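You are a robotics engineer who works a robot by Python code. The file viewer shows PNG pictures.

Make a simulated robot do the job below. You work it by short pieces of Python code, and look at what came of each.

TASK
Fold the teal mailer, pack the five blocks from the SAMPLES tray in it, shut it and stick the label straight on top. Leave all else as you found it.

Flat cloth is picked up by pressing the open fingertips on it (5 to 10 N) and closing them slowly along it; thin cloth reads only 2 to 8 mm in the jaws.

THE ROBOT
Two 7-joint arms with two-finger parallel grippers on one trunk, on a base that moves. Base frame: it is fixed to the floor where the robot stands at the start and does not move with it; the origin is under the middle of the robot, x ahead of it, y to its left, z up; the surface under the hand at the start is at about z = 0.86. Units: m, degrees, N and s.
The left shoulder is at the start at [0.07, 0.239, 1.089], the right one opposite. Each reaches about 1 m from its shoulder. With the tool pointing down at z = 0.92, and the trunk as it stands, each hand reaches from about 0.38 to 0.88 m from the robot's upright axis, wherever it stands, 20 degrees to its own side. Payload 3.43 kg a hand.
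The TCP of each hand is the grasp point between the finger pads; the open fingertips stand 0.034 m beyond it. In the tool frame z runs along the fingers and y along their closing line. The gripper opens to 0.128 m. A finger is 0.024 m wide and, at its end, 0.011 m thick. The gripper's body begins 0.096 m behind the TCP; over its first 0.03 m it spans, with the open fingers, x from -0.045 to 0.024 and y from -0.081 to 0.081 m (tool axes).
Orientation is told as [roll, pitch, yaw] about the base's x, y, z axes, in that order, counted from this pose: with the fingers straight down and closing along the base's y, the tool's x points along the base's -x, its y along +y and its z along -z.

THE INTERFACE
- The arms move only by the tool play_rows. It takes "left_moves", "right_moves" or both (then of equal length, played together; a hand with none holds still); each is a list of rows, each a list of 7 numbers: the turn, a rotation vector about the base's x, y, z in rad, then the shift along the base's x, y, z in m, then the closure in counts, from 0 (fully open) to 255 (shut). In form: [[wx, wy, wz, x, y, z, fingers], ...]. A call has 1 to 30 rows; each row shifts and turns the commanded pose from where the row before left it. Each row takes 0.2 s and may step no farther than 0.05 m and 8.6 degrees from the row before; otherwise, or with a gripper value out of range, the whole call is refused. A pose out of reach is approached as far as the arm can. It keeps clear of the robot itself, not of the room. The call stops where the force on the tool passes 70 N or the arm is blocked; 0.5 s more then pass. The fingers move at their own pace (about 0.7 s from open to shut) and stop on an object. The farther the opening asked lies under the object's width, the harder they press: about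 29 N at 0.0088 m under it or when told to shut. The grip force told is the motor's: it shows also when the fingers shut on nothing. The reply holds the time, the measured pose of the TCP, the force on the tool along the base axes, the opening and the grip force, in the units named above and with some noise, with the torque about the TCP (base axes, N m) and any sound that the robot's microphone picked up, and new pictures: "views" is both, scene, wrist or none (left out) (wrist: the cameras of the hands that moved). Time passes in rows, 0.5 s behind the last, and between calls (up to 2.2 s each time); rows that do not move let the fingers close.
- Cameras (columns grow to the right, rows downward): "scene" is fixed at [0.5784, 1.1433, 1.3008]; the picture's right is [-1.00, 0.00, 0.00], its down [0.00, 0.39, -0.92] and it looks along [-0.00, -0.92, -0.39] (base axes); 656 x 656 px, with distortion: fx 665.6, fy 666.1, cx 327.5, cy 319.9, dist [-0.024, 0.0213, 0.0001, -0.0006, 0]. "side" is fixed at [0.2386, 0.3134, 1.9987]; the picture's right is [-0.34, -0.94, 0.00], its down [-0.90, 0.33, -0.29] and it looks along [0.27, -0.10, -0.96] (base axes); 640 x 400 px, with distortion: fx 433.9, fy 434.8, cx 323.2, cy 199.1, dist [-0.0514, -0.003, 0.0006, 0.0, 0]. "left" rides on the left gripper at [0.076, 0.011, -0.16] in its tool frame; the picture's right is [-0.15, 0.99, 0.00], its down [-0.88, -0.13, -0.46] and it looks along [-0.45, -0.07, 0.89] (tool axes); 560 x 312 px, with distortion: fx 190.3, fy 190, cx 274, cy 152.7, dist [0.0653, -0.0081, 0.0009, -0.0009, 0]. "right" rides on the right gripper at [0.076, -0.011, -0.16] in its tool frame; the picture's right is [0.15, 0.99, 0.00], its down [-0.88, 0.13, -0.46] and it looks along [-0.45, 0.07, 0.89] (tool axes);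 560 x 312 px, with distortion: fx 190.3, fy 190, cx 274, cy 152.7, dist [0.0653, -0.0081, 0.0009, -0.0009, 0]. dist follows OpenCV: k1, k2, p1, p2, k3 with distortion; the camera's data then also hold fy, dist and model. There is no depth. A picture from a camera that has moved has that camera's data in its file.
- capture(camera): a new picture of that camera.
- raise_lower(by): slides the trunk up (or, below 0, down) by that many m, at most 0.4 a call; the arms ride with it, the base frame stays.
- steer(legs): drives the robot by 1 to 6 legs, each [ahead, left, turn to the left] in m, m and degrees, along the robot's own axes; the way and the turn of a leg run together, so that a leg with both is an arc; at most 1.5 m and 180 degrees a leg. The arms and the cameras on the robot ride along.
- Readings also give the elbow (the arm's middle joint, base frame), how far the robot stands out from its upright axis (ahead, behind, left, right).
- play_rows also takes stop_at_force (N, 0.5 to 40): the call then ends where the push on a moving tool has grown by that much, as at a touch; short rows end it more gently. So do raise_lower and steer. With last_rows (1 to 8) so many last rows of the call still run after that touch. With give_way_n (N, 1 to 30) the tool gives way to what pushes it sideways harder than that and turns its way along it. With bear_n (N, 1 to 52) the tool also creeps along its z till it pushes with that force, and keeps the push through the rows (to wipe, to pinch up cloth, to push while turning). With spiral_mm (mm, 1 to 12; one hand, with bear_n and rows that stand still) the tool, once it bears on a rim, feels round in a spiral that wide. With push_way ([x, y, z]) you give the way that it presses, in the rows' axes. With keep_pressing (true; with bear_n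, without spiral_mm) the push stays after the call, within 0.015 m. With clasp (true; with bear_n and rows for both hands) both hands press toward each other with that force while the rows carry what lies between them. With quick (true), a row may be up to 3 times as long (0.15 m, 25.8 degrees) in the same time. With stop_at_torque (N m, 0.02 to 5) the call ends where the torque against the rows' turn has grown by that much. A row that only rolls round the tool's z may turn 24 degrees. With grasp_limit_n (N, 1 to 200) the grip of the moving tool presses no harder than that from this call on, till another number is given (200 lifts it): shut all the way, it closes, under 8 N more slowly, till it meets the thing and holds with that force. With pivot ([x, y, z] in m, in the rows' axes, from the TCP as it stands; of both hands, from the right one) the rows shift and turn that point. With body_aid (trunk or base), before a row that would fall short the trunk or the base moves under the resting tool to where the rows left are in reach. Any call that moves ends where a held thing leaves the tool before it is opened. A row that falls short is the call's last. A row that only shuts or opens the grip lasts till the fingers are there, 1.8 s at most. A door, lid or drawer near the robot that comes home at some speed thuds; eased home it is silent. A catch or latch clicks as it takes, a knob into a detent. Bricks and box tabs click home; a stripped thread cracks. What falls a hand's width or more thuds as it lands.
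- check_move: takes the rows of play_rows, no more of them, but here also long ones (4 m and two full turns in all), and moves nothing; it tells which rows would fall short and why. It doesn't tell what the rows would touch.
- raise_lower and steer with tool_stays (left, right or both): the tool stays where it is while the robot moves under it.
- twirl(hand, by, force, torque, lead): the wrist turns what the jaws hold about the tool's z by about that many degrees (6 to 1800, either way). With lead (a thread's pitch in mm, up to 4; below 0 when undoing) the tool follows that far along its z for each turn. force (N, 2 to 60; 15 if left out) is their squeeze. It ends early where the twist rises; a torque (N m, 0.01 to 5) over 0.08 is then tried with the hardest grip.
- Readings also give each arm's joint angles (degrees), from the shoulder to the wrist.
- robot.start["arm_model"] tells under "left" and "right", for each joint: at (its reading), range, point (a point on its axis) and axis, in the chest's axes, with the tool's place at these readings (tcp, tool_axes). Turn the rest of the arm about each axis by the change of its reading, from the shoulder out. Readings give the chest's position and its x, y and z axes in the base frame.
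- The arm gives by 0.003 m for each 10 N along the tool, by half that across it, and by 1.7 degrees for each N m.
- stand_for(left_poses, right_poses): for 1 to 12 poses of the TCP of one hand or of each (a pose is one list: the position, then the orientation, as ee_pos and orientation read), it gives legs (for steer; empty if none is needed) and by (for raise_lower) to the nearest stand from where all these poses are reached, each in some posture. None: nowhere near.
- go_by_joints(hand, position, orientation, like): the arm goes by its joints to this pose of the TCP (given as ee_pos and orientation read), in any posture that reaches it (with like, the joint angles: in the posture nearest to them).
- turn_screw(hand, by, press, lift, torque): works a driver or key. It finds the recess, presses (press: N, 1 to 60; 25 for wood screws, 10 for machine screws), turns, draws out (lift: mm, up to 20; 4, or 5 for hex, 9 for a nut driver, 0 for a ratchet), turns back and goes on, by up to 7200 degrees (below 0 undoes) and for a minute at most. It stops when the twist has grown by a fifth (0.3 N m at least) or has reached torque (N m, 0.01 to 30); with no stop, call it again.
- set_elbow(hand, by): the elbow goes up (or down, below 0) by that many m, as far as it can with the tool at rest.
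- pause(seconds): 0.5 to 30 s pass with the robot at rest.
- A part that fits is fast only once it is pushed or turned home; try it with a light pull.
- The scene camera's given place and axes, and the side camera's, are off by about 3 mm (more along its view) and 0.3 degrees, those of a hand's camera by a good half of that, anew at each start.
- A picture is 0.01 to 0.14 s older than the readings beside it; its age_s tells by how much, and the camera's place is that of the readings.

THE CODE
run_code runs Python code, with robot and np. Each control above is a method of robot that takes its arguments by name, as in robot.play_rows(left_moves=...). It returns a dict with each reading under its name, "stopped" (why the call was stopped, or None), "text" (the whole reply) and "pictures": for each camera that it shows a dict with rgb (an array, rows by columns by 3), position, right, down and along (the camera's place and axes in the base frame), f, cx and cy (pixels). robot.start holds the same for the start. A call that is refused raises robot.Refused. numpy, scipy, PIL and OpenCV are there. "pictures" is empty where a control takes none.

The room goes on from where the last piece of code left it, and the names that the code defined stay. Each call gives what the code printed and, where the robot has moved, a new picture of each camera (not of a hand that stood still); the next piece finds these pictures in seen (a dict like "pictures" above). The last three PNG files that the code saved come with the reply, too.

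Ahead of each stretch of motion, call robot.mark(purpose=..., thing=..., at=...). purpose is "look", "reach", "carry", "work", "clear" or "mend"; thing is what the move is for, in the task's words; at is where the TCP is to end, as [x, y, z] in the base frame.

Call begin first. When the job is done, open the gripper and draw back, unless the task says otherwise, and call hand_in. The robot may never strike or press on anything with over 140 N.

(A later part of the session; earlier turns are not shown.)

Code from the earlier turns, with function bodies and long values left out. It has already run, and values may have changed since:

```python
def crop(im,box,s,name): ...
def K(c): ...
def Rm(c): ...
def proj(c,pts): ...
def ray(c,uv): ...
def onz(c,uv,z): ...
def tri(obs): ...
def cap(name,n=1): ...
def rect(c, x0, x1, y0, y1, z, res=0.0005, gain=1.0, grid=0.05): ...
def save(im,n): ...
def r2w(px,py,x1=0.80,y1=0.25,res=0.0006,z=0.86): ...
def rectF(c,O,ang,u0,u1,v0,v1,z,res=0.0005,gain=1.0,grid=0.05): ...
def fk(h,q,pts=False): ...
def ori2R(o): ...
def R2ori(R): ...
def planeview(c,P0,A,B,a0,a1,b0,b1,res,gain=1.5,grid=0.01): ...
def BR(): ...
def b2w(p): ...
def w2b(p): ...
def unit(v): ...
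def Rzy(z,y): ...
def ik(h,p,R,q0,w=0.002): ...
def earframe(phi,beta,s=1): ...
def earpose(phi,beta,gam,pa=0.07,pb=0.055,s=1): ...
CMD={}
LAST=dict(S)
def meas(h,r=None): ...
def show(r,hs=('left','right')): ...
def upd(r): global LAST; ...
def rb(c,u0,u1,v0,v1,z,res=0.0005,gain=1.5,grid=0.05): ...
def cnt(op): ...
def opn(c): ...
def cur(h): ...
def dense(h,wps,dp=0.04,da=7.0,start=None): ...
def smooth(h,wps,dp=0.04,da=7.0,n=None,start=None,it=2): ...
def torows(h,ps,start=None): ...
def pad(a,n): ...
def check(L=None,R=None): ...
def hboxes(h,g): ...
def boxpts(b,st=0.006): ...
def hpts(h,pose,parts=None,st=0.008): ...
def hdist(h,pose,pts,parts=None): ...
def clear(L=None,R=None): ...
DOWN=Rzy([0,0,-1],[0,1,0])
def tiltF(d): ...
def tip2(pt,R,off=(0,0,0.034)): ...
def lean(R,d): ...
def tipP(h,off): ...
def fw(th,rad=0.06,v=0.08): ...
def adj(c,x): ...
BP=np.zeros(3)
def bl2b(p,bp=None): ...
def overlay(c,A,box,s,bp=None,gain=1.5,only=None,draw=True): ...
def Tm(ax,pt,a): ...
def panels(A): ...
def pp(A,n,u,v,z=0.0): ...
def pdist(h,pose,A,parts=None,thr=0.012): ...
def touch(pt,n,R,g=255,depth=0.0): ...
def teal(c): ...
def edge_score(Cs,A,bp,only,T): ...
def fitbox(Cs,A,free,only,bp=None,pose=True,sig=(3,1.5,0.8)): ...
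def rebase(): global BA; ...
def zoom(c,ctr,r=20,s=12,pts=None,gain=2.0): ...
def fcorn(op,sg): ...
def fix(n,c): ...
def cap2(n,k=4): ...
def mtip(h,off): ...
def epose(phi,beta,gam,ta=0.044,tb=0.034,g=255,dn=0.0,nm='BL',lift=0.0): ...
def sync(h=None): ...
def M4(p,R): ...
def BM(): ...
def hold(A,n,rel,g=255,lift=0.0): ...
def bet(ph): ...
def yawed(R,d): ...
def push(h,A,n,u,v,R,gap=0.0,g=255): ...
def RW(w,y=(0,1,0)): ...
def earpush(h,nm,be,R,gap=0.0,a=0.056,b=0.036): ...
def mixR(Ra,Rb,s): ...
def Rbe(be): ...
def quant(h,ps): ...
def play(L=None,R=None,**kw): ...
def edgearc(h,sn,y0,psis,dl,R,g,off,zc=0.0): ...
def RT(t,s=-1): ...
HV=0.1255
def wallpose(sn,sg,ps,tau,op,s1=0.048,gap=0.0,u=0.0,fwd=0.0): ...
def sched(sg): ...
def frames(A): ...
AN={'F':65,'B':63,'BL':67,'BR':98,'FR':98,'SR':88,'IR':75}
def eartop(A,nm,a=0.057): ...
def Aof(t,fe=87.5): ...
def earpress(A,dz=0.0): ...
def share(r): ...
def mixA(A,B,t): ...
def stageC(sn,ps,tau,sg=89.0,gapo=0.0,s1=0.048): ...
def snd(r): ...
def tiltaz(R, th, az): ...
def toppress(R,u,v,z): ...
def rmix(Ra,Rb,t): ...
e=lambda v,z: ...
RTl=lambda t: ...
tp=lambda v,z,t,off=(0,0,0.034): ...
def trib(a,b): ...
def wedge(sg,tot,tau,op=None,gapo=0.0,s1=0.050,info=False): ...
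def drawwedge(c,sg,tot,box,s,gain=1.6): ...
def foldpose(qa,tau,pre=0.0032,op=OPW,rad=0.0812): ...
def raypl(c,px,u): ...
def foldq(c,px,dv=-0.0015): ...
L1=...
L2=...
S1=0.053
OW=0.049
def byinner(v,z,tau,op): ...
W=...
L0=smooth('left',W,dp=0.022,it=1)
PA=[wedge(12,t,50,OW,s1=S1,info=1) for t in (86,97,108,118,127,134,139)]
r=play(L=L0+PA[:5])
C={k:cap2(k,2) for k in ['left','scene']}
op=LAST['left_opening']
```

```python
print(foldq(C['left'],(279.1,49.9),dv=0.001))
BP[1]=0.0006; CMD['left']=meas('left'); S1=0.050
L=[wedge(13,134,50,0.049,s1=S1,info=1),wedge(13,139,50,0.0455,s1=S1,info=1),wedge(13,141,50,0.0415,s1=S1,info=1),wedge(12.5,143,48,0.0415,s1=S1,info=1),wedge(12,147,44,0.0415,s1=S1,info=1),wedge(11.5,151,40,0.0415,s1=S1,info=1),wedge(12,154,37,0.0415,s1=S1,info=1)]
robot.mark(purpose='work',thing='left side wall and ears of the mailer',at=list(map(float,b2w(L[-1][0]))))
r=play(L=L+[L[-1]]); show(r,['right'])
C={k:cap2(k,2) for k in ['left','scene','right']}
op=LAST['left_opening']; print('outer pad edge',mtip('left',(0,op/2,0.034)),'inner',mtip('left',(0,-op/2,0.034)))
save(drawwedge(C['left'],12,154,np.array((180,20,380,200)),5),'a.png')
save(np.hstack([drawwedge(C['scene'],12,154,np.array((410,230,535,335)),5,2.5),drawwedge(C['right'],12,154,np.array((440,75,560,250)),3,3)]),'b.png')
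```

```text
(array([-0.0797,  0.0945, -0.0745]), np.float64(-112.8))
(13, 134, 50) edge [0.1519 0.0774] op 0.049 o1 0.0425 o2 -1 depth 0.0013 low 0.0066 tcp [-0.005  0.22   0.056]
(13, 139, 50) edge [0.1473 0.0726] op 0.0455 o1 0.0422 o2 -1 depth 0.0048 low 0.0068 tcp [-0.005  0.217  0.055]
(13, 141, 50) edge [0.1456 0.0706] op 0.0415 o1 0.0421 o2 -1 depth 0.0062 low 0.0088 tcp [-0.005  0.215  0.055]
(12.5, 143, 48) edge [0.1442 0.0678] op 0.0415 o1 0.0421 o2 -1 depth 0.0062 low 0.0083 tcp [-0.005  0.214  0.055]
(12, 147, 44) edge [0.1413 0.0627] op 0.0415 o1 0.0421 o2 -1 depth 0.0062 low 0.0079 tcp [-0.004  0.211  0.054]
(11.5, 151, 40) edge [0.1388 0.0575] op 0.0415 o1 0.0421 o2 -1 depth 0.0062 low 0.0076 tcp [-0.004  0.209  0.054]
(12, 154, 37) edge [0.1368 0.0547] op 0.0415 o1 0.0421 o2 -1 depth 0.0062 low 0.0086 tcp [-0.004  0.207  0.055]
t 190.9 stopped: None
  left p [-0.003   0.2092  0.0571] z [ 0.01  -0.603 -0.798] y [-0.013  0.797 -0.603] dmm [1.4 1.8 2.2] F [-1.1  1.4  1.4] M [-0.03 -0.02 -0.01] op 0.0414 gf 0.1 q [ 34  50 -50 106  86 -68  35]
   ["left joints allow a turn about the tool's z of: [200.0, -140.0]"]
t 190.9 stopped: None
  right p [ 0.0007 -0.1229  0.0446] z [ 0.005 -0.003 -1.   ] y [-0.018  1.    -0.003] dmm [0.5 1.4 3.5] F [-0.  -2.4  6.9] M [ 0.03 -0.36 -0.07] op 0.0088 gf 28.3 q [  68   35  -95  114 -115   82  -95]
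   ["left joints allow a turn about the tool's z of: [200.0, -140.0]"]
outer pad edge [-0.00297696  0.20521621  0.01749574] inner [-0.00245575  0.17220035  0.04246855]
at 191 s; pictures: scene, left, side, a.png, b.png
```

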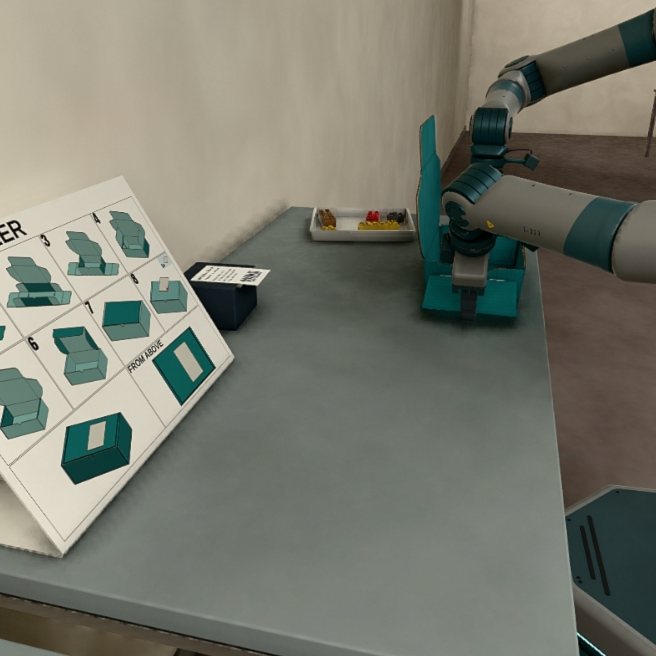

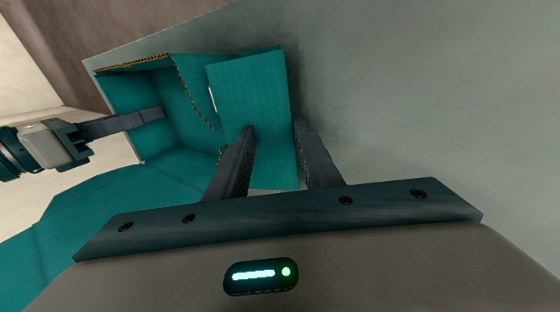

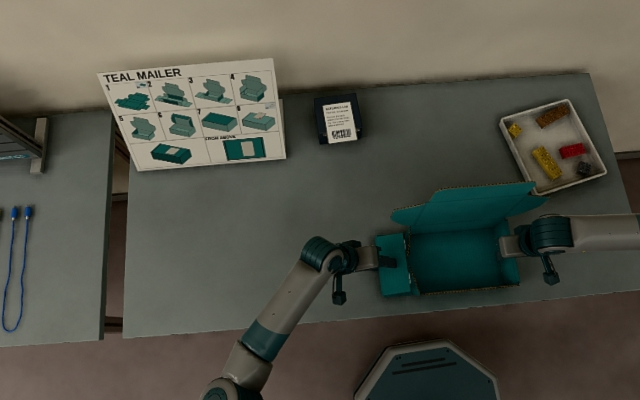

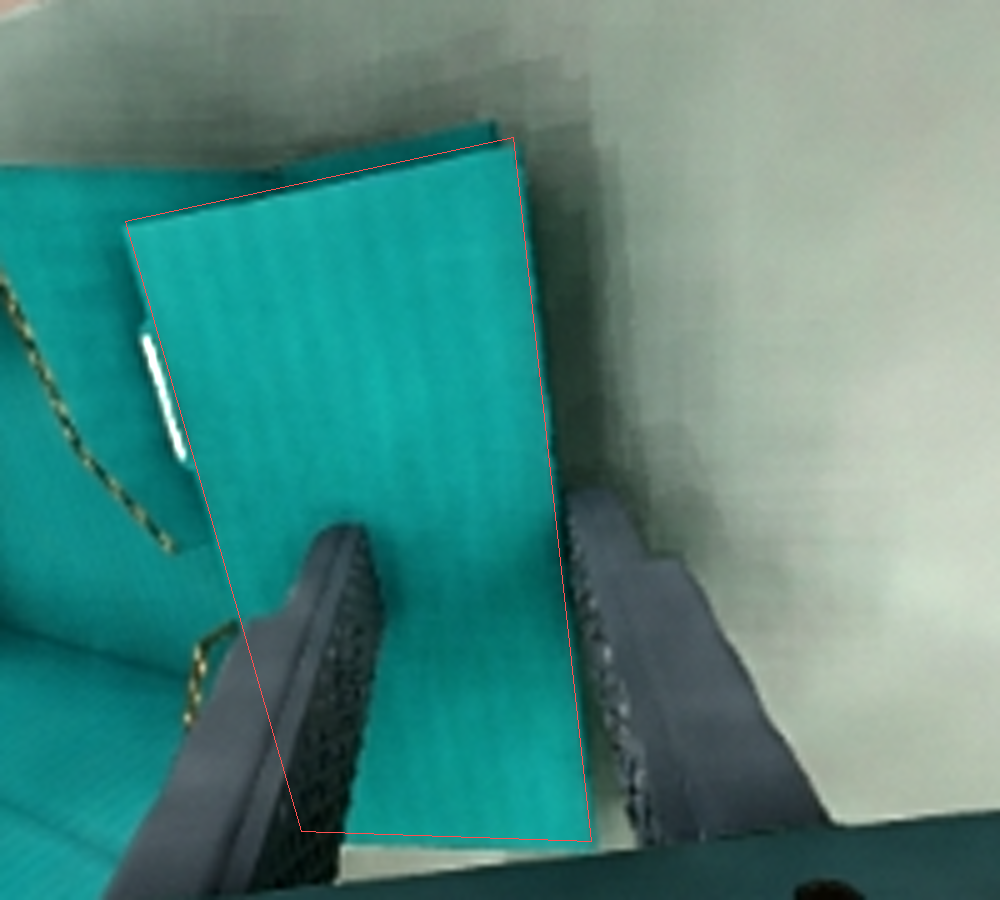

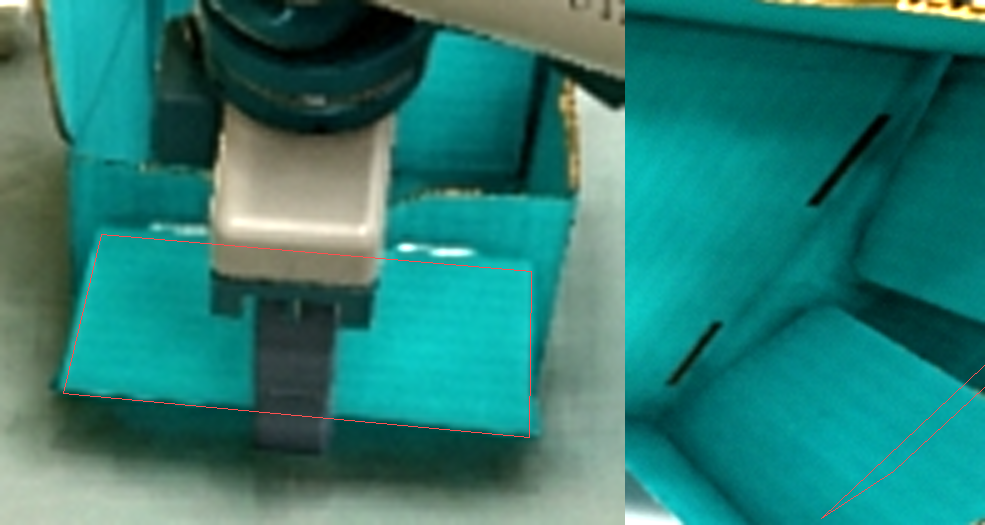

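```python
CMD['left']=meas('left')
L=[wedge(*x,op=0.0415,s1=S1) for x in [(13,155,39),(15.5,157,37),(18,158,36),(21,159,35.5),(24,159,36),(28,158,37.5),(32,156,40),(37,155,41),(43,156,42)]]
L2=[wedge(*x,s1=S1,info=1) for x in [(51,158,42),(60,163,40),(68,166,38),(76,170,36),(82,174,35),(86,178,34)]]
check(L+L2)
robot.mark(purpose='work',thing='left side wall of the mailer',at=list(map(float,b2w(L2[-1][0]))))
r=play(L=L,stop_at_force=8)
Fn=np.linalg.norm(r['left_ft_force'])
if not r['stopped'] and Fn<7:
    Cm=cap2('left',1); save(drawwedge(Cm,43,156,np.array((180,20,380,200)),4),'c.png')
    r=play(L=L2+[L2[-1]])
show(r,['right']); snd(r)
C={k:cap2(k,3) for k in ['left','scene','right','side']}
op=LAST['left_opening']; print('outer pad edge',mtip('left',(0,op/2,0.034)),'inner',mtip('left',(0,-op/2,0.034)))
save(drawwedge(C['left'],86,178,np.array((140,20,380,200)),5),'a.png')
save(np.hstack([drawwedge(C['scene'],86,178,np.array((410,210,535,315)),5,2.5),overlay(C['side'],AN,(385,215,470,320),5,gain=2.5,draw=False)]),'b.png')
```

```text
(51, 158, 42) edge [0.1044 0.0955] op 0.0431 o1 0.0406 o2 0.0431 depth 0.0123 low 0.0472 tcp [-0.004  0.178  0.094]
(60, 163, 40) edge [0.0913 0.0961] op 0.0443 o1 0.0399 o2 0.0443 depth 0.0142 low 0.0515 tcp [-0.004  0.166  0.099]
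(68, 166, 38) edge [0.0798 0.0969] op 0.046 o1 0.0397 o2 0.046 depth 0.0149 low 0.0546 tcp [-0.003  0.155  0.102]
(76, 170, 36) edge [0.0677 0.0949] op 0.0479 o1 0.0391 o2 0.0479 depth 0.0162 low 0.0555 tcp [-0.003  0.143  0.104]
(82, 174, 35) edge [0.0585 0.091 ] op 0.0498 o1 0.0382 o2 0.0498 depth 0.0181 low 0.0538 tcp [-0.003  0.135  0.102]
(86, 178, 34) edge [0.0524 0.0861] op 0.0513 o1 0.0372 o2 0.0513 depth 0.0199 low 0.0515 tcp [-0.003  0.129  0.1  ]
check(15): every row is in reach
t 193.3 stopped: None
  left p [-0.0041  0.1842  0.0885] z [ 0.011 -0.668 -0.744] y [-0.012  0.744 -0.668] dmm [-0.1 -2.1 -0. ] F [-1.2  2.4  0.3] M [ 0.02  0.03 -0.01] op 0.0421 gf 0.8 q [ 34  49 -48 108  90 -68  36]
   ["left joints allow a turn about the tool's z of: [200.0, -130.0]"]
t 195.1 stopped: None
  left p [-0.0039  0.1288  0.1   ] z [ 0.01  -0.556 -0.831] y [-0.012  0.831 -0.556] dmm [-0.9 -0.5 -0.2] F [0.3 1.2 2.5] M [ 0.04 -0.01 -0.04] op 0.0521 gf 0.8 q [ 41  42 -54 114  78 -74  52]
   ["left joints allow a turn about the tool's z of: [220.0, -120.0]"]
t 195.1 stopped: None
  right p [ 0.0007 -0.1232  0.0427] z [ 0.004 -0.005 -1.   ] y [-0.018  1.    -0.005] dmm [0.5 1.1 1.6] F [-0.1 -2.   6.7] M [ 0.02 -0.66 -0.14] op 0.0089 gf 28.4 q [  68   35  -95  114 -115   82  -95]
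   ["left joints allow a turn about the tool's z of: [220.0, -120.0]"]
outer pad edge [-0.00390402  0.13152474  0.05725509] inner [-0.00327121  0.08823504  0.08623805]
at 195 s; pictures: scene, left, side, c.png, a.png, b.png
```

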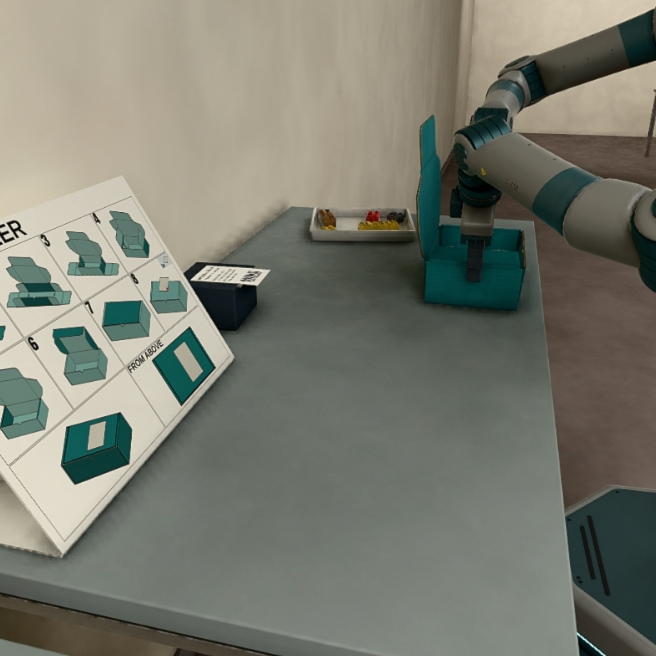

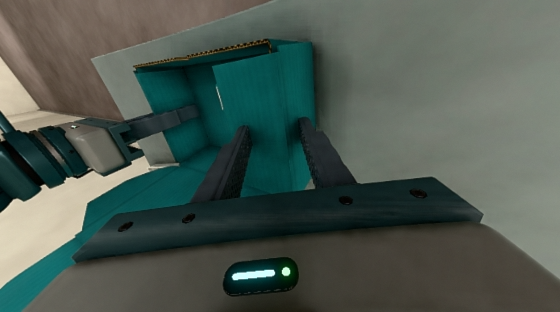

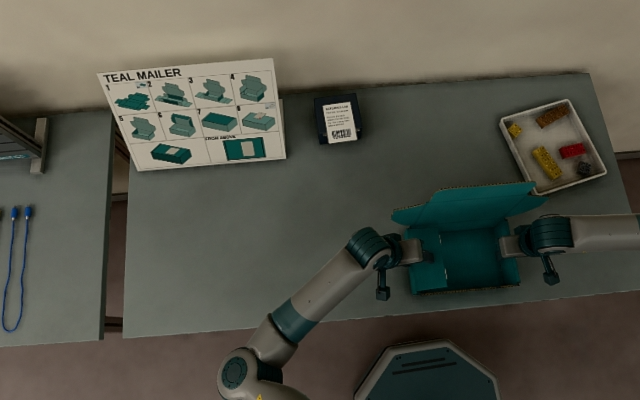

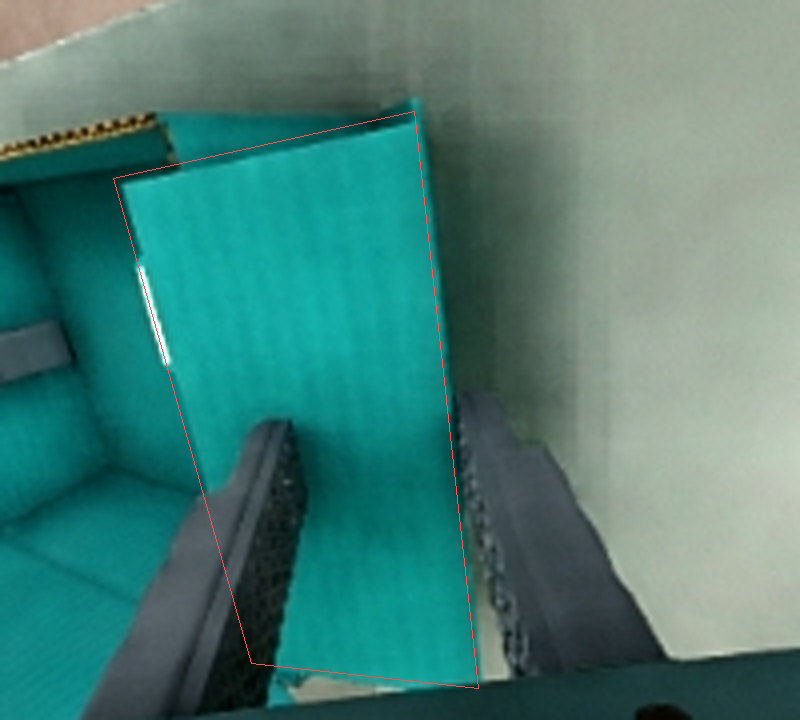

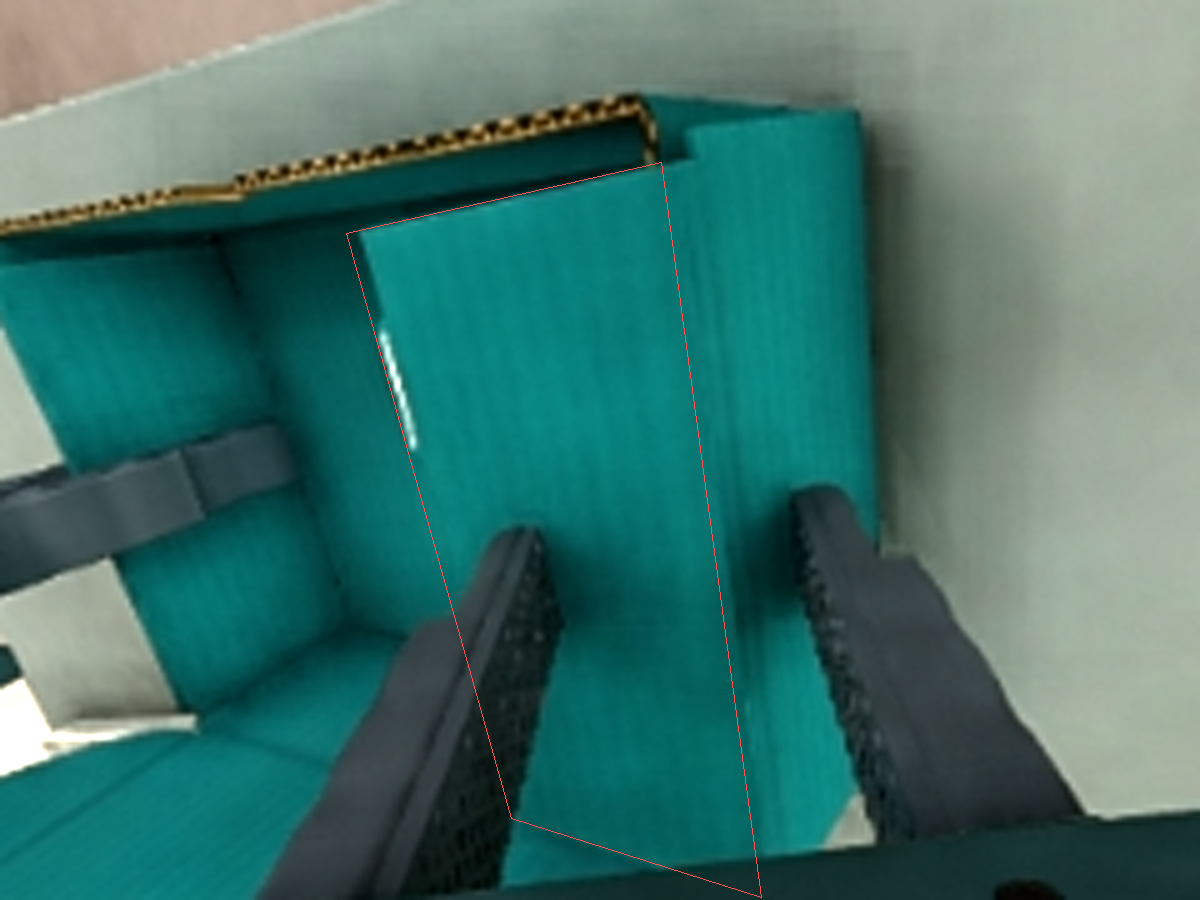

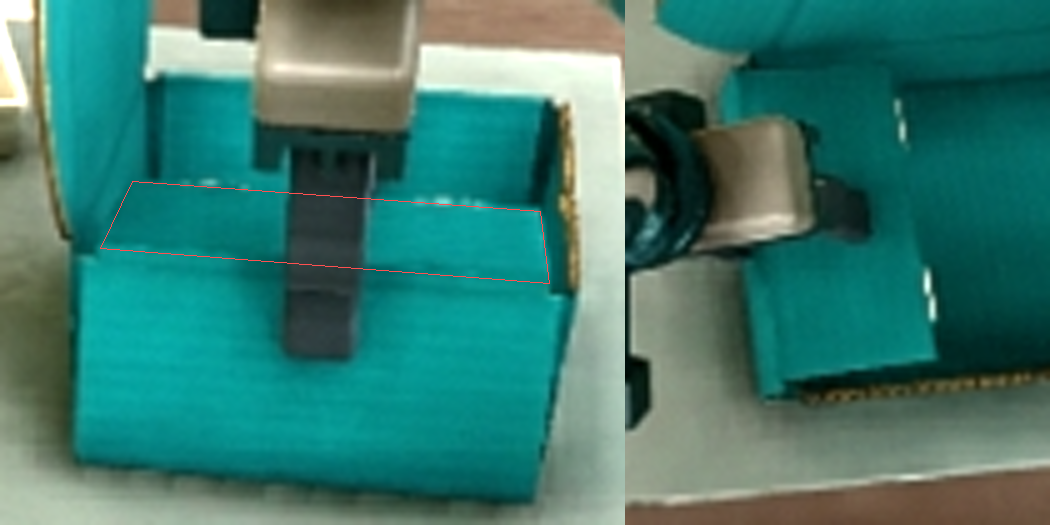

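```python
CMD['left']=meas('left')
SC=[(98,32),(108,27.5),(118,23),(128,18.5),(138,13.5),(147,9),(155,6),(163,3.5),(171,1),(178,0)]
ps=[stageC('L',a,b,sg=min(89,86.5+i)) for i,(a,b) in enumerate(SC)]
e_=stageC('L',180,0); pe=(e_[0]+[0,-0.0005,-0.001],e_[1],cnt(0.005))
ps+=[pe]*9
for w in ps[:11]: print(w[0].round(4),round(opn(w[2]),4))
check(ps)
robot.mark(purpose='work',thing='left inner wall of the mailer',at=list(map(float,b2w(pe[0]))))
r=play(L=ps); show(r,['right']); snd(r); print(r['text'][-250:],r['text'][:120])
AN.update({'SL':90,'IL':180,'FL':90,'BL':90})
C={k:cap2(k,4) for k in ['left','scene','right','side']}
save(overlay(C['right'],AN,(400,40,560,260),5,gain=3,draw=False),'a.png')
save(overlay(C['left'],AN,(0,20,320,220),4,gain=2.5,draw=False),'b.png')
```

```text
[-0.003   0.1276  0.0979] 0.0512
[-0.003   0.1243  0.0938] 0.0488
[-0.0029  0.1217  0.0898] 0.0454
[-0.0029  0.1202  0.0865] 0.0411
[-0.0029  0.1193  0.0839] 0.0359
[-0.0029  0.1189  0.0817] 0.031
[-0.0029  0.1193  0.0797] 0.0263
[-0.0029  0.1202  0.0778] 0.0215
[-0.0029  0.1212  0.0764] 0.0163
[-0.0029  0.1229  0.0754] 0.0117
[-0.0029  0.1231  0.0741] 0.005
check(19): every row is in reach
t 199.0 stopped: None
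  left p [-0.003   0.1203  0.0759] z [ 0.007  0.    -1.   ] y [-0.018  1.     0.   ] dmm [-0.  -2.7  1.8] F [ 0.3 -0.4  6.5] M [-0.11 -0.03 -0.03] op 0.0099 gf 15.9 q [  53   29  -70  112   60 -101   72]
   ["left joints allow a turn about the tool's z of: [250.0, -110.0]"]
t 199.0 stopped: None
  right p [-0.     -0.1233  0.0436] z [ 0.004 -0.003 -1.   ] y [-0.018  1.    -0.003] dmm [-0.2  1.   2.5] F [ 0.2 -2.   6.5] M [-0.02 -0.18 -0.01] op 0.0088 gf 29.5 q [  68   35  -95  114 -115   82  -95]
   ["left joints allow a turn about the tool's z of: [250.0, -110.0]"]
eft (down, up): [-0.829, 0.111]
robot x, y, heading: [-0.2041, 0.0437, -12.1]
stands out: [0.555, 0.299, 0.499, 0.527]
chest position: [-0.1998, 0.0425, 1.3489]
chest axes: [[0.9784, -0.2065, -0.0031], [0.2065, 0.9784, 0.0004], [0.0029, -0.001, 1.0]] clock: 199.0
left_ee_pos: [0.3165, 0.0455, 0.9359]
left_orientation: [0.0, -0.4, -14.9]
left_ft_force: [0.2, -0.5, 6.5]
at 200 s; pictures: scene, left, side, a.png, b.png
```

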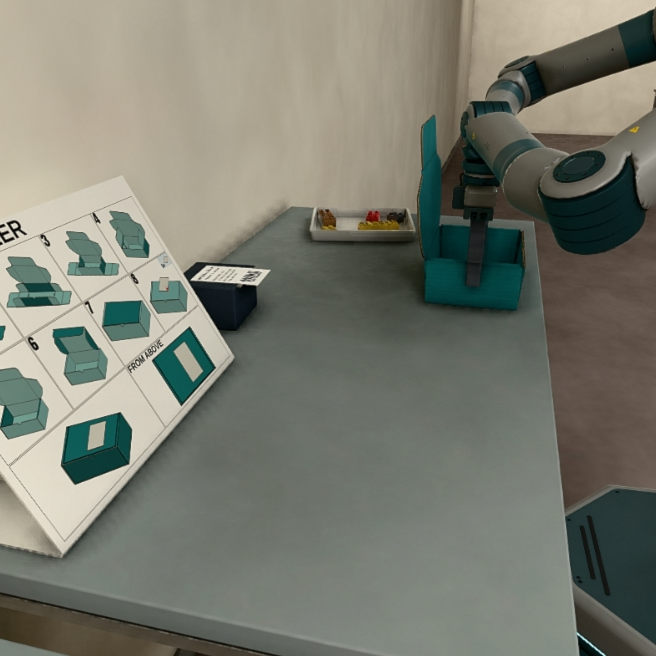

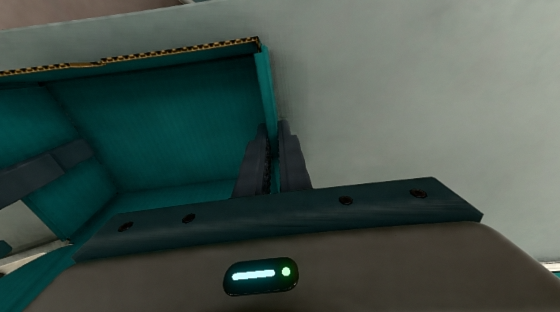

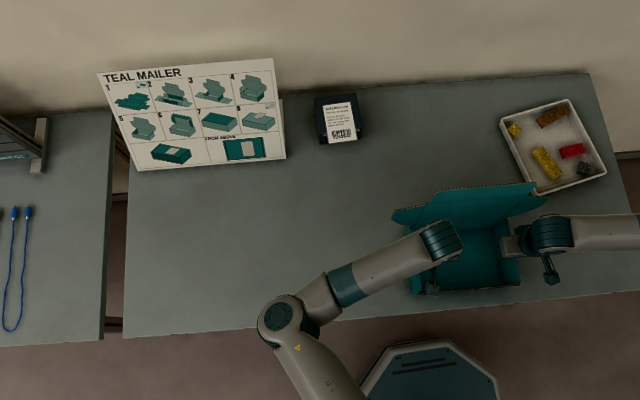

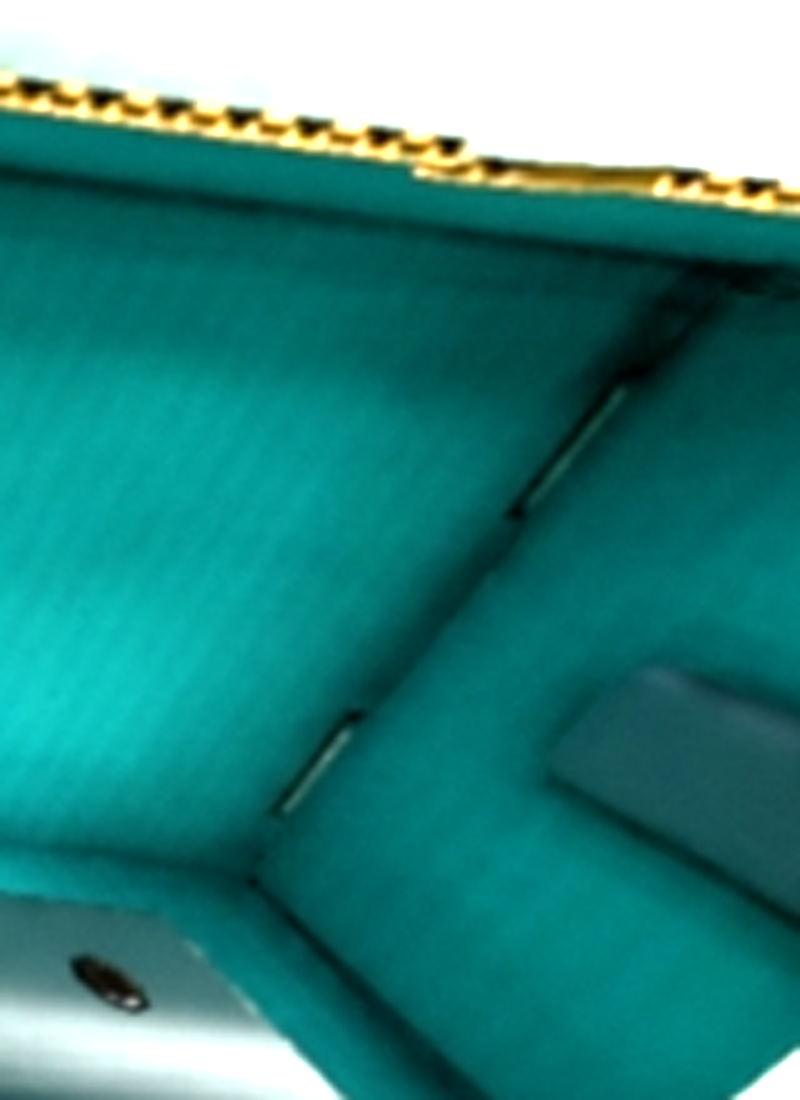

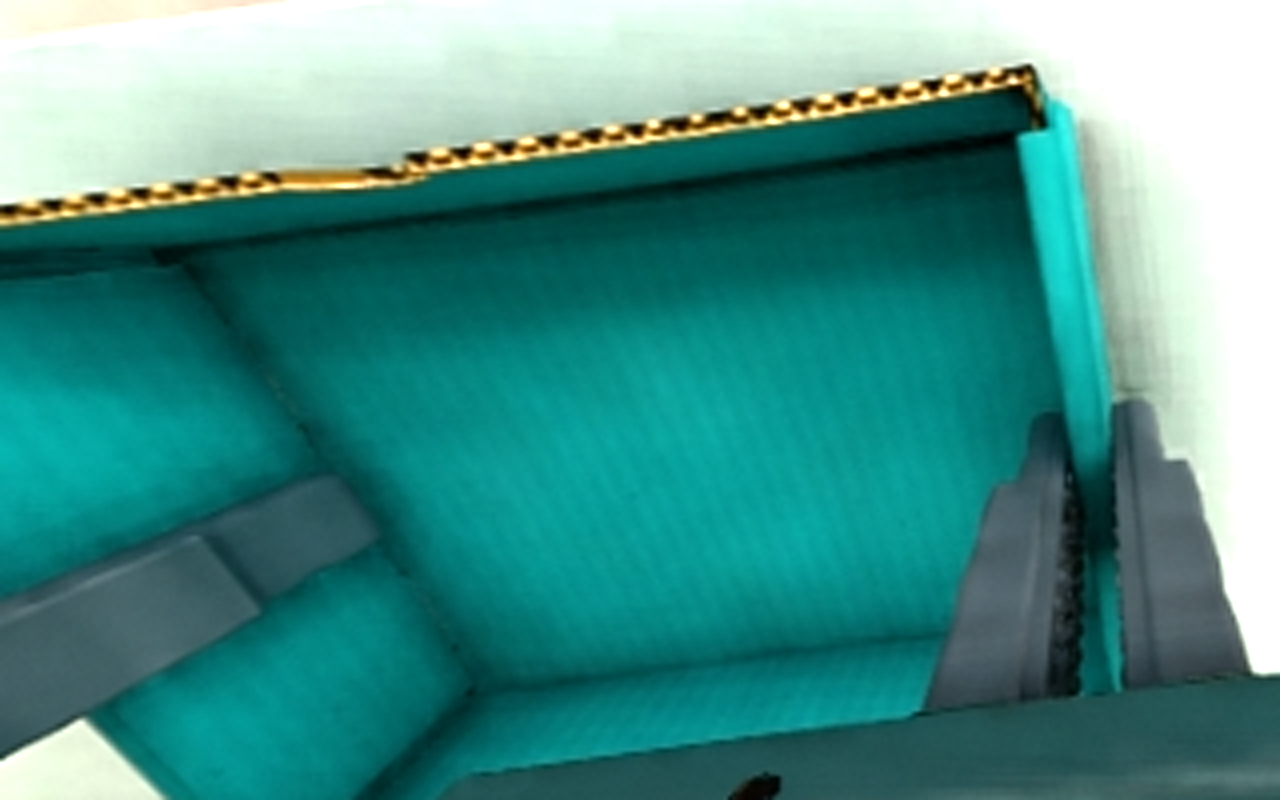

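```python
mL=(w2b(meas('left')[0]),BR().T@meas('left')[1],cnt(0.009)); PL=hpts('left',mL,st=0.008)
RPr=tiltaz(yawed(DOWN,41),46,131)
pT=toppress(RPr,-0.053,0.119,0.084)
q,S,gq=cur('right'); CMD['right']=meas('right'); q,S,gq=cur('right')
first=[(q+[0,0,0.0],S,cnt(0.022))]*2+[(q+[0,0,0.035],S,cnt(0.022))]
wps=[(q+[0,0,0.088],S,cnt(0.022)),(q+[-0.015,0.04,0.105],rmix(S,RPr,0.25),cnt(0.015)),(np.array([-0.055,0.02,0.142]),rmix(S,RPr,0.8),255),(pT+[-0.004,-0.022,0.016],RPr,255),(pT+[0,0,0.006],RPr,255)]
psR=first+smooth('right',wps,dp=0.038,start=first[-1],it=1)
dm=min(hdist('right',w,PL)[0] for w in psR); print(len(psR),pT,dm)
for w in psR: print(w[0].round(3),round(w[2]),pdist('right',w,AN,thr=0.008))
check(None,psR)
assert dm>0.015
robot.mark(purpose='reach',thing='top of the left inner wall of the mailer',at=list(map(float,b2w(pT))))
r=play(R=psR+[psR[-1]]); show(r,['left']); snd(r)
C={k:cap2(k,4) for k in ['left','scene','right','side']}
save(np.vstack([overlay(C['left'],AN,(140,20,420,180),4,draw=False,gain=2),overlay(C['right'],AN,(140,0,420,160),4,draw=False,gain=2)]),'b.png')
```

```text
14 [-0.06516717  0.10842324  0.11625046] 0.0142
[-0.    -0.123  0.044] 211 {'base': (0.0065, 'tip+'), 'SR': (0.0073, 'fin-'), 'IR': (0.0041, 'tip+')}
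[-0.    -0.123  0.044] 211 {'base': (0.0065, 'tip+'), 'SR': (0.0073, 'fin-'), 'IR': (0.0041, 'tip+')}
[-0.    -0.123  0.079] 211 {'SR': (0.0074, 'tip-'), 'IR': (0.0041, 'tip+')}
[-0.    -0.123  0.115] 211 {'SR': (0.0075, 'tip-'), 'IR': (0.0045, 'tip+')}
[-0.005 -0.11   0.137] 216 {}
[-0.012 -0.092  0.145] 222 {}
[-0.019 -0.073  0.148] 228 {}
[-0.027 -0.052  0.147] 234 {}
[-0.035 -0.031  0.145] 240 {}
[-0.043 -0.011  0.144] 246 {}
[-0.051  0.01   0.143] 252 {}
[-0.059  0.039  0.139] 255 {}
[-0.066  0.074  0.134] 255 {}
[-0.065  0.108  0.122] 255 {}
check(14): right hand would fall short: row 14 (row 14: joint 5 at its end (1 is at the shoulder); short by 0.019 m and 1.0 degrees; another posture of the arm reaches the last pose; with body_aid the robot looks for a place from which the rows are in reach)
Traceback (most recent call last):
  File "code113", line 11, in <module>
    assert dm>0.015
           ^^^^^^^^
AssertionError
at 200 s; pictures: scene, side
```

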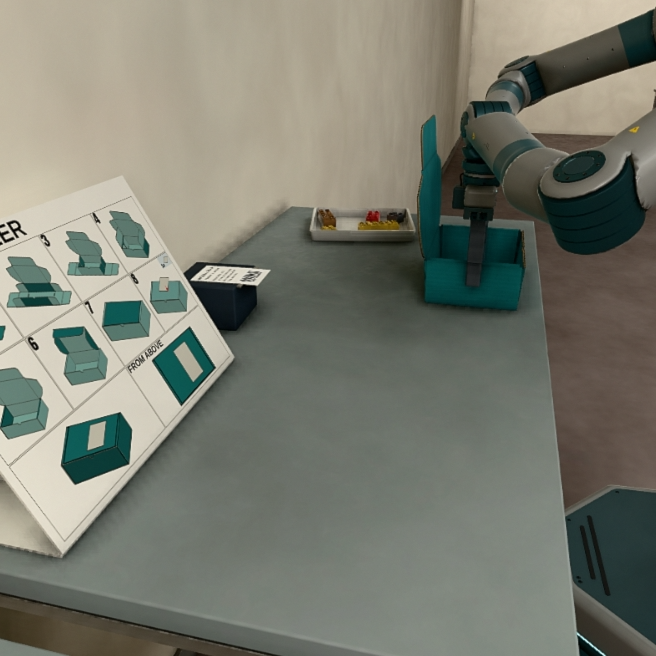

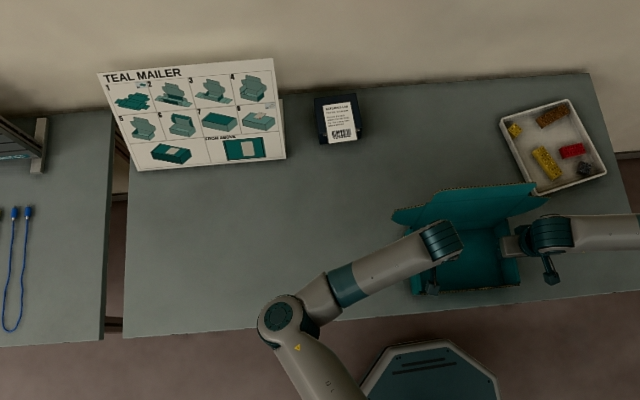

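```python
def ok(L=None,R=None):
    d={h:v for h,v in (('left',L),('right',R)) if v}
    n=max(len(v) for v in d.values()); d={h:pad(v,n) for h,v in d.items()}
    if n>30:
        idx=np.unique(np.round(np.linspace(0,n-1,30)).astype(int)); d={h:[v[i] for i in idx] for h,v in d.items()}
    t=robot.check_move(**{h+'_moves':torows(h,v) for h,v in d.items()})['text']; return 'every row' in t,t
def pathR(RPr,u):
    pT=toppress(RPr,u,0.119,0.084)
    wps=[(q+[0,0,0.088],S,cnt(0.022)),(q+[-0.012,0.03,0.10],rmix(S,RPr,0.3),cnt(0.015)),(np.array([-0.05,0.01,0.136]),rmix(S,RPr,0.9),255),(pT+[-0.003,-0.022,0.014],RPr,255),(pT+[0,0,0.006],RPr,255)]
    return first+smooth('right',wps,dp=0.038,start=first[-1],it=1),pT
for th,az,yw in [(50,150,60),(50,150,30),(55,150,60),(55,165,75),(55,165,45),(52,140,50),(52,140,20),(55,150,10),(60,165,75),(50,140,80)]:
    Rx=tiltaz(yawed(DOWN,yw),th,az); ps_,pT=pathR(Rx,-0.053)
    dm=min(hdist('right',w,PL)[0] for w in ps_[-5:]); pd=[pdist('right',w,AN,['body','wrist','cam','fin+','fin-'],0.01) for w in ps_[4:]]
    o=ok(None,ps_+[(pT+[0,0,-0.02],Rx,255)])
    print(th,az,yw,len(ps_),dm,[x for x in pd if x][:2],o[0],o[1][:110] if not o[0] else '')
```

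```text
50 150 60 17 0.0068 [] True 
50 150 30 14 0.0121 [] True 
55 150 60 17 0.018 [] True 
55 165 75 19 0.0047 [] True 
55 165 45 16 0.0129 [] True 
52 140 50 16 0.019 [] False right hand would fall short: row 14, 15, 16, 17 (row 14: joint 5 at its end (1 is at the shoulder); short by 0
52 140 20 14 0.0135 [] False right hand would fall short: row 13, 14, 15 (row 13: joint 5 at its end (1 is at the shoulder); short by 0.037
55 150 10 14 0.0135 [] True 
60 165 75 19 0.014 [] True 
50 140 80 19 0.0208 [] False right hand would fall short: row 17, 18, 19, 20 (row 17: joint 5 at its end (1 is at the shoulder); short by 0
at 200 s; pictures: scene, side
```

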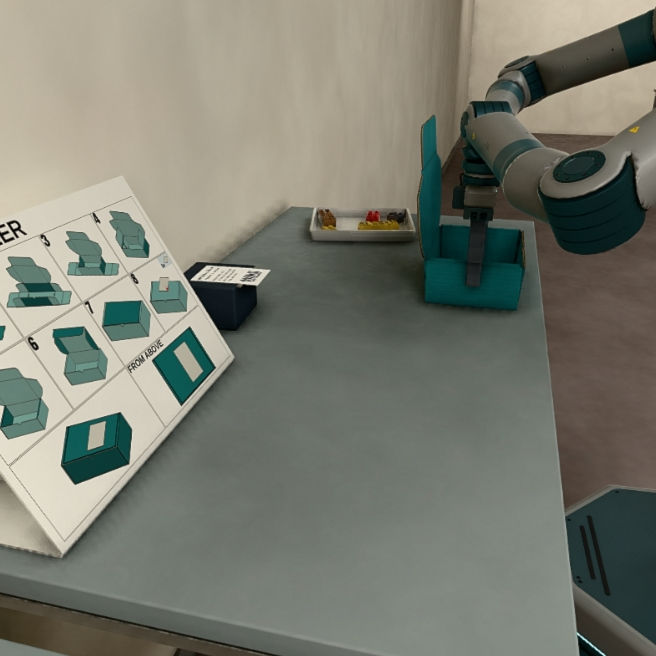

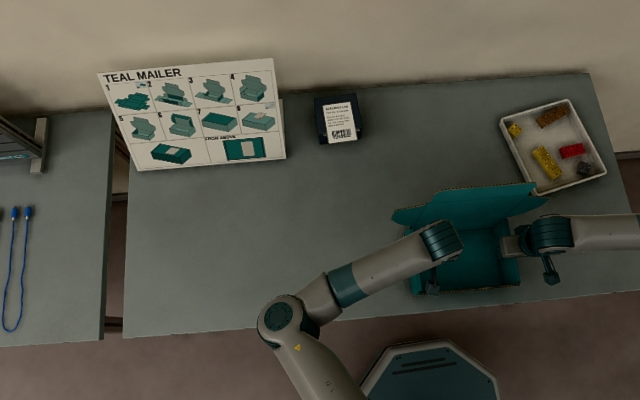

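```python
RPr=tiltaz(yawed(DOWN,57),55,149); psR,pT=pathR(RPr,-0.055)
dm=min(hdist('right',w,PL)[0] for w in psR); o=ok(None,psR+[(pT+[0,0,-0.025],RPr,255)]); print(dm,o,[pdist('right',w,AN,thr=0.008) for w in psR[4:]])
assert dm>0.015 and o[0]
robot.mark(purpose='reach',thing='top of the left inner wall of the mailer',at=list(map(float,b2w(pT))))
r=play(R=psR+[psR[-1]]); show(r,['left']); snd(r); print('low edge',mtip('right',(0.012,0,0.034)))
C={k:cap2(k,4) for k in ['left','scene','right','side']}
save(np.vstack([overlay(C['left'],AN,(140,20,420,180),4,draw=False,gain=2),overlay(C['right'],AN,(140,0,420,160),4,draw=False,gain=2)]),'b.png')
save(overlay(C['scene'],AN,(410,180,560,320),6,gain=2.2,draw=False),'a.png')
```

```text
0.0212 (True, 'every row is in reach') [{}, {}, {}, {}, {}, {}, {}, {}, {}, {}, {}, {}, {}]
t 205.8 stopped: None
  right p [-0.0656  0.1013  0.1162] z [ 0.419  0.699 -0.58 ] y [-0.846  0.532  0.03 ] dmm [-0.1  0.5 -3.1] F [-0.7 -0.5  1. ] M [0.01 0.01 0.  ] op 0.0 gf 22.7 q [  17   17  -55  130 -164   70 -165]
   ["right joints allow a turn about the tool's z of: [90.0, -10.0]"]
t 205.8 stopped: None
  left p [-0.0032  0.121   0.0744] z [ 0.005  0.004 -1.   ] y [-0.018  1.     0.003] dmm [-0.2 -2.1  0.3] F [0.9 1.2 5.3] M [ 0.03 -0.04 -0.01] op 0.0084 gf 11.6 q [  53   29  -71  112   60 -101   72]
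   ["right joints allow a turn about the tool's z of: [90.0, -10.0]"]
low edge [-0.05530181  0.1193774   0.08671377]
at 206 s; pictures: scene, right, side, b.png, a.png
```

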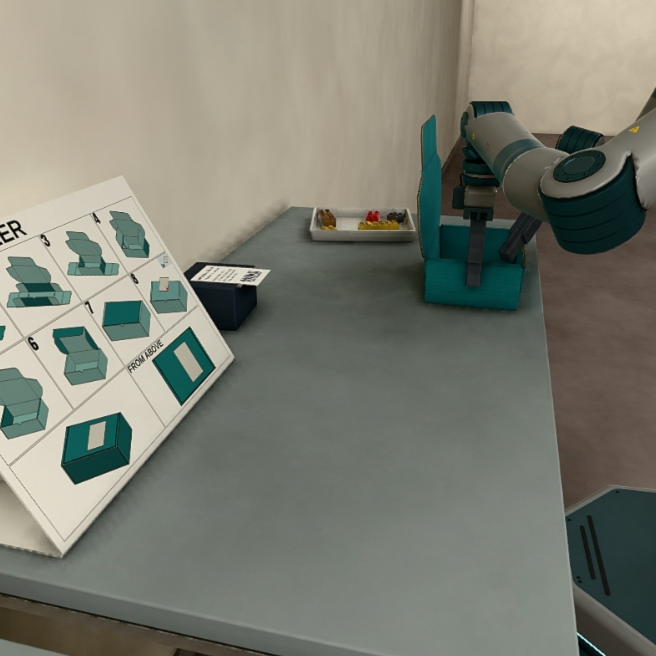

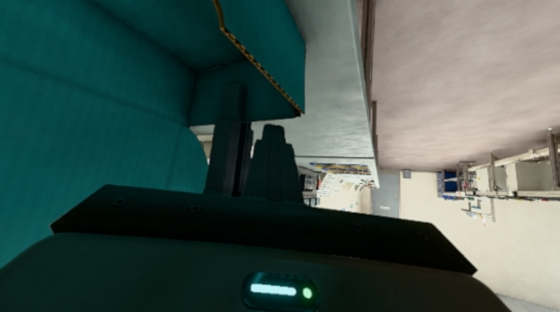

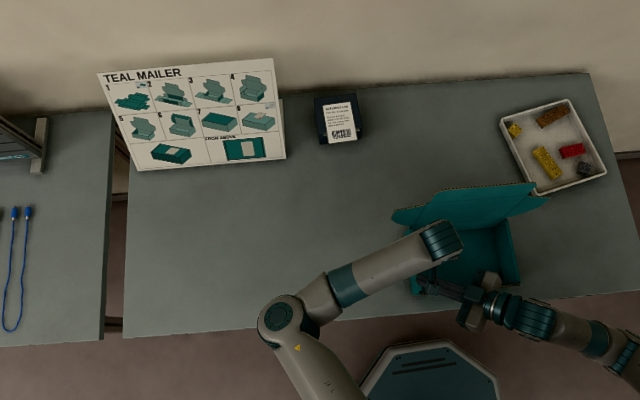

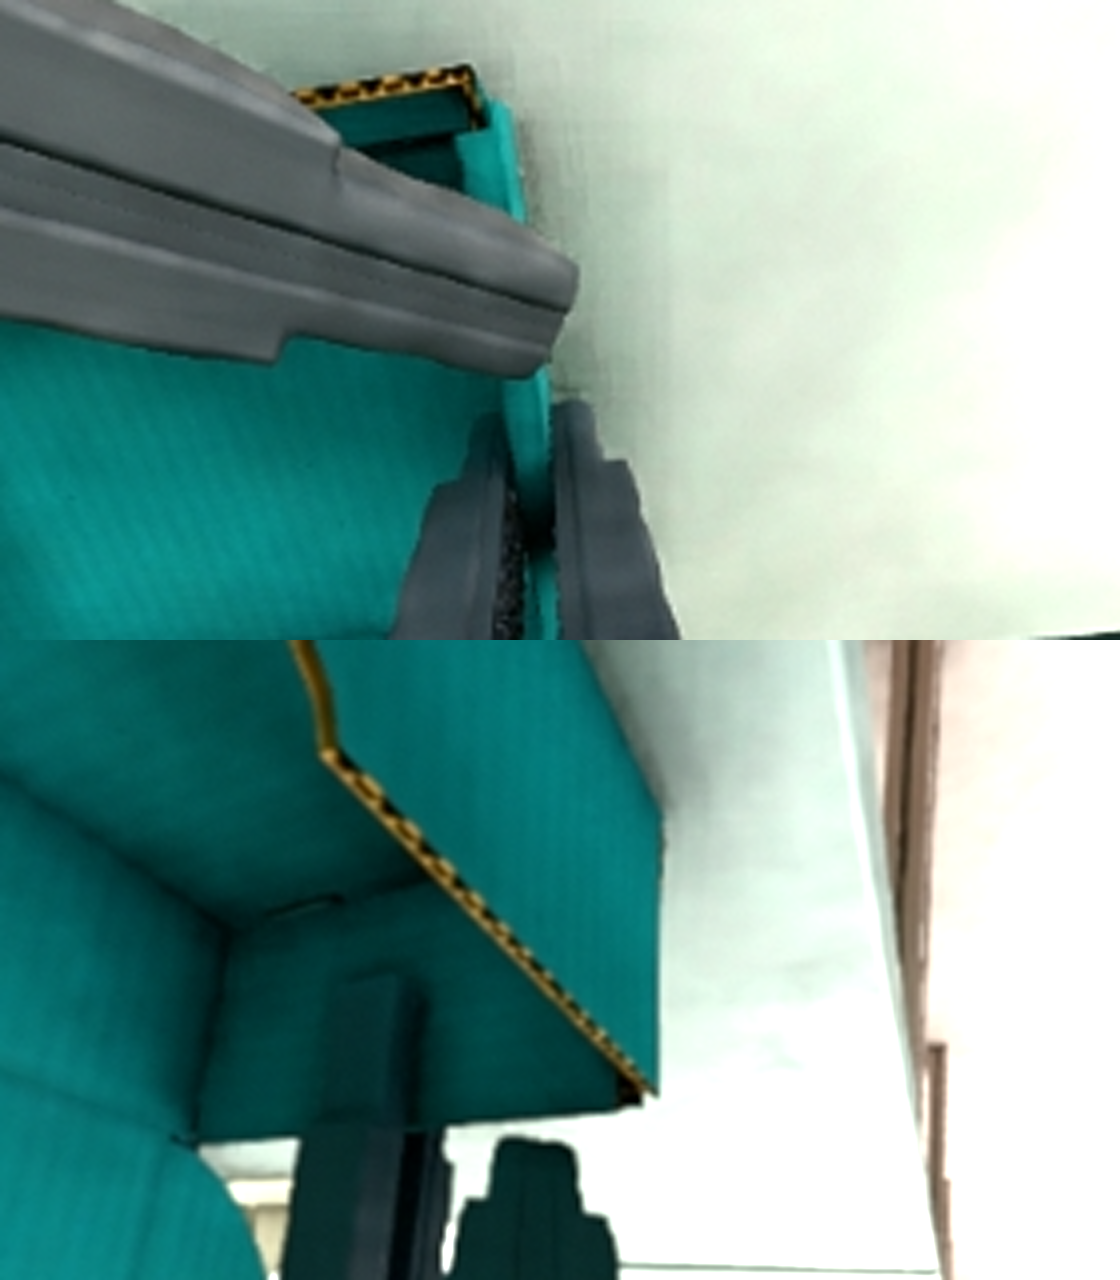

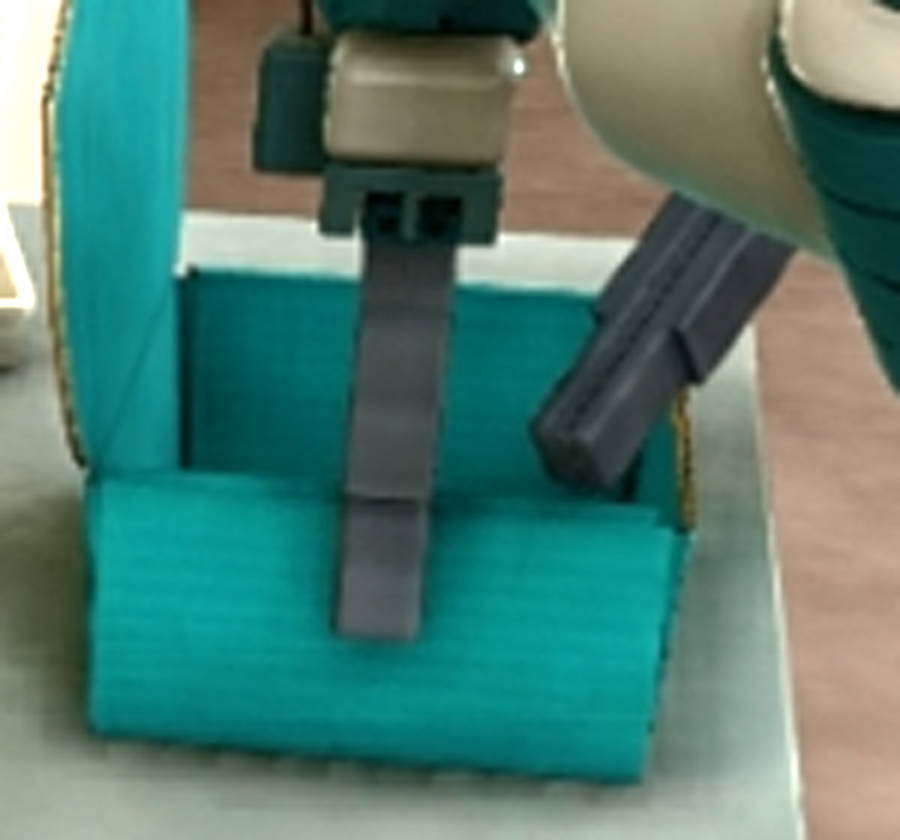

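```python
CMD['right']=meas('right'); p,R,g=cur('right'); q,S,gq=cur('left')
psR=[(p+[0,-0.0015,-0.0035*i],R,255) for i in range(1,7)]; psR+=[psR[-1]]*4
psL=[(q+[0,0,-0.001*i],S,255) for i in range(1,7)]; psL+=[psL[-1]]*4
robot.mark(purpose='work',thing='top of the left inner wall of the mailer (tabs into slots)',at=list(map(float,b2w(pT+[0,0,-0.003]))))
r=play(L=psL,R=psR,stop_at_force=38,grasp_limit_n=8); snd(r); print(r['text'][:100]); print('low edge',mtip('right',(0.012,0,0.034)))
C={k:cap2(k,10) for k in ['right']}
save(overlay(C['right'],AN,(185,50,265,110),14,gain=5,draw=False),'a.png')
```

```text
t 207.9 stopped: None
  left p [-0.0016  0.1206  0.0737] z [ 0.007  0.004 -1.   ] y [-0.018  1.     0.003] dmm [ 1.3 -2.4  5.6] F [-1.2  4.3 11.8] M [-0.04  0.06 -0.02] op 0.0089 gf 12.4 q [  53   29  -71  112   60 -100   71]
  right p [-0.0671  0.0962  0.1077] z [ 0.429  0.711 -0.557] y [-0.846  0.532  0.027] dmm [-1.6 -3.6 12.5] F [-0.  -4.4 22.9] M [ 0.35 -0.22 -0.03] op 0.0 gf 22.8 q [  12   16  -51  129 -164   67 -171]
   ["left joints allow a turn about the tool's z of: [250.0, -110.0]", "right joints allow a turn about the tool's z of: [80.0, 0.0]", 'heard: click, click']
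SOUND [('heard', 'click, click')]
clock: 207.9
left_ee_pos: [0.3179, 0.0454, 0.9337]
left_orientation: [0.2, -0.4, -14.9]
left_ft_forc
low edge [-0.05632691  0.11488175  0.07879916]
at 208 s; pictures: scene, right, side, a.png
```

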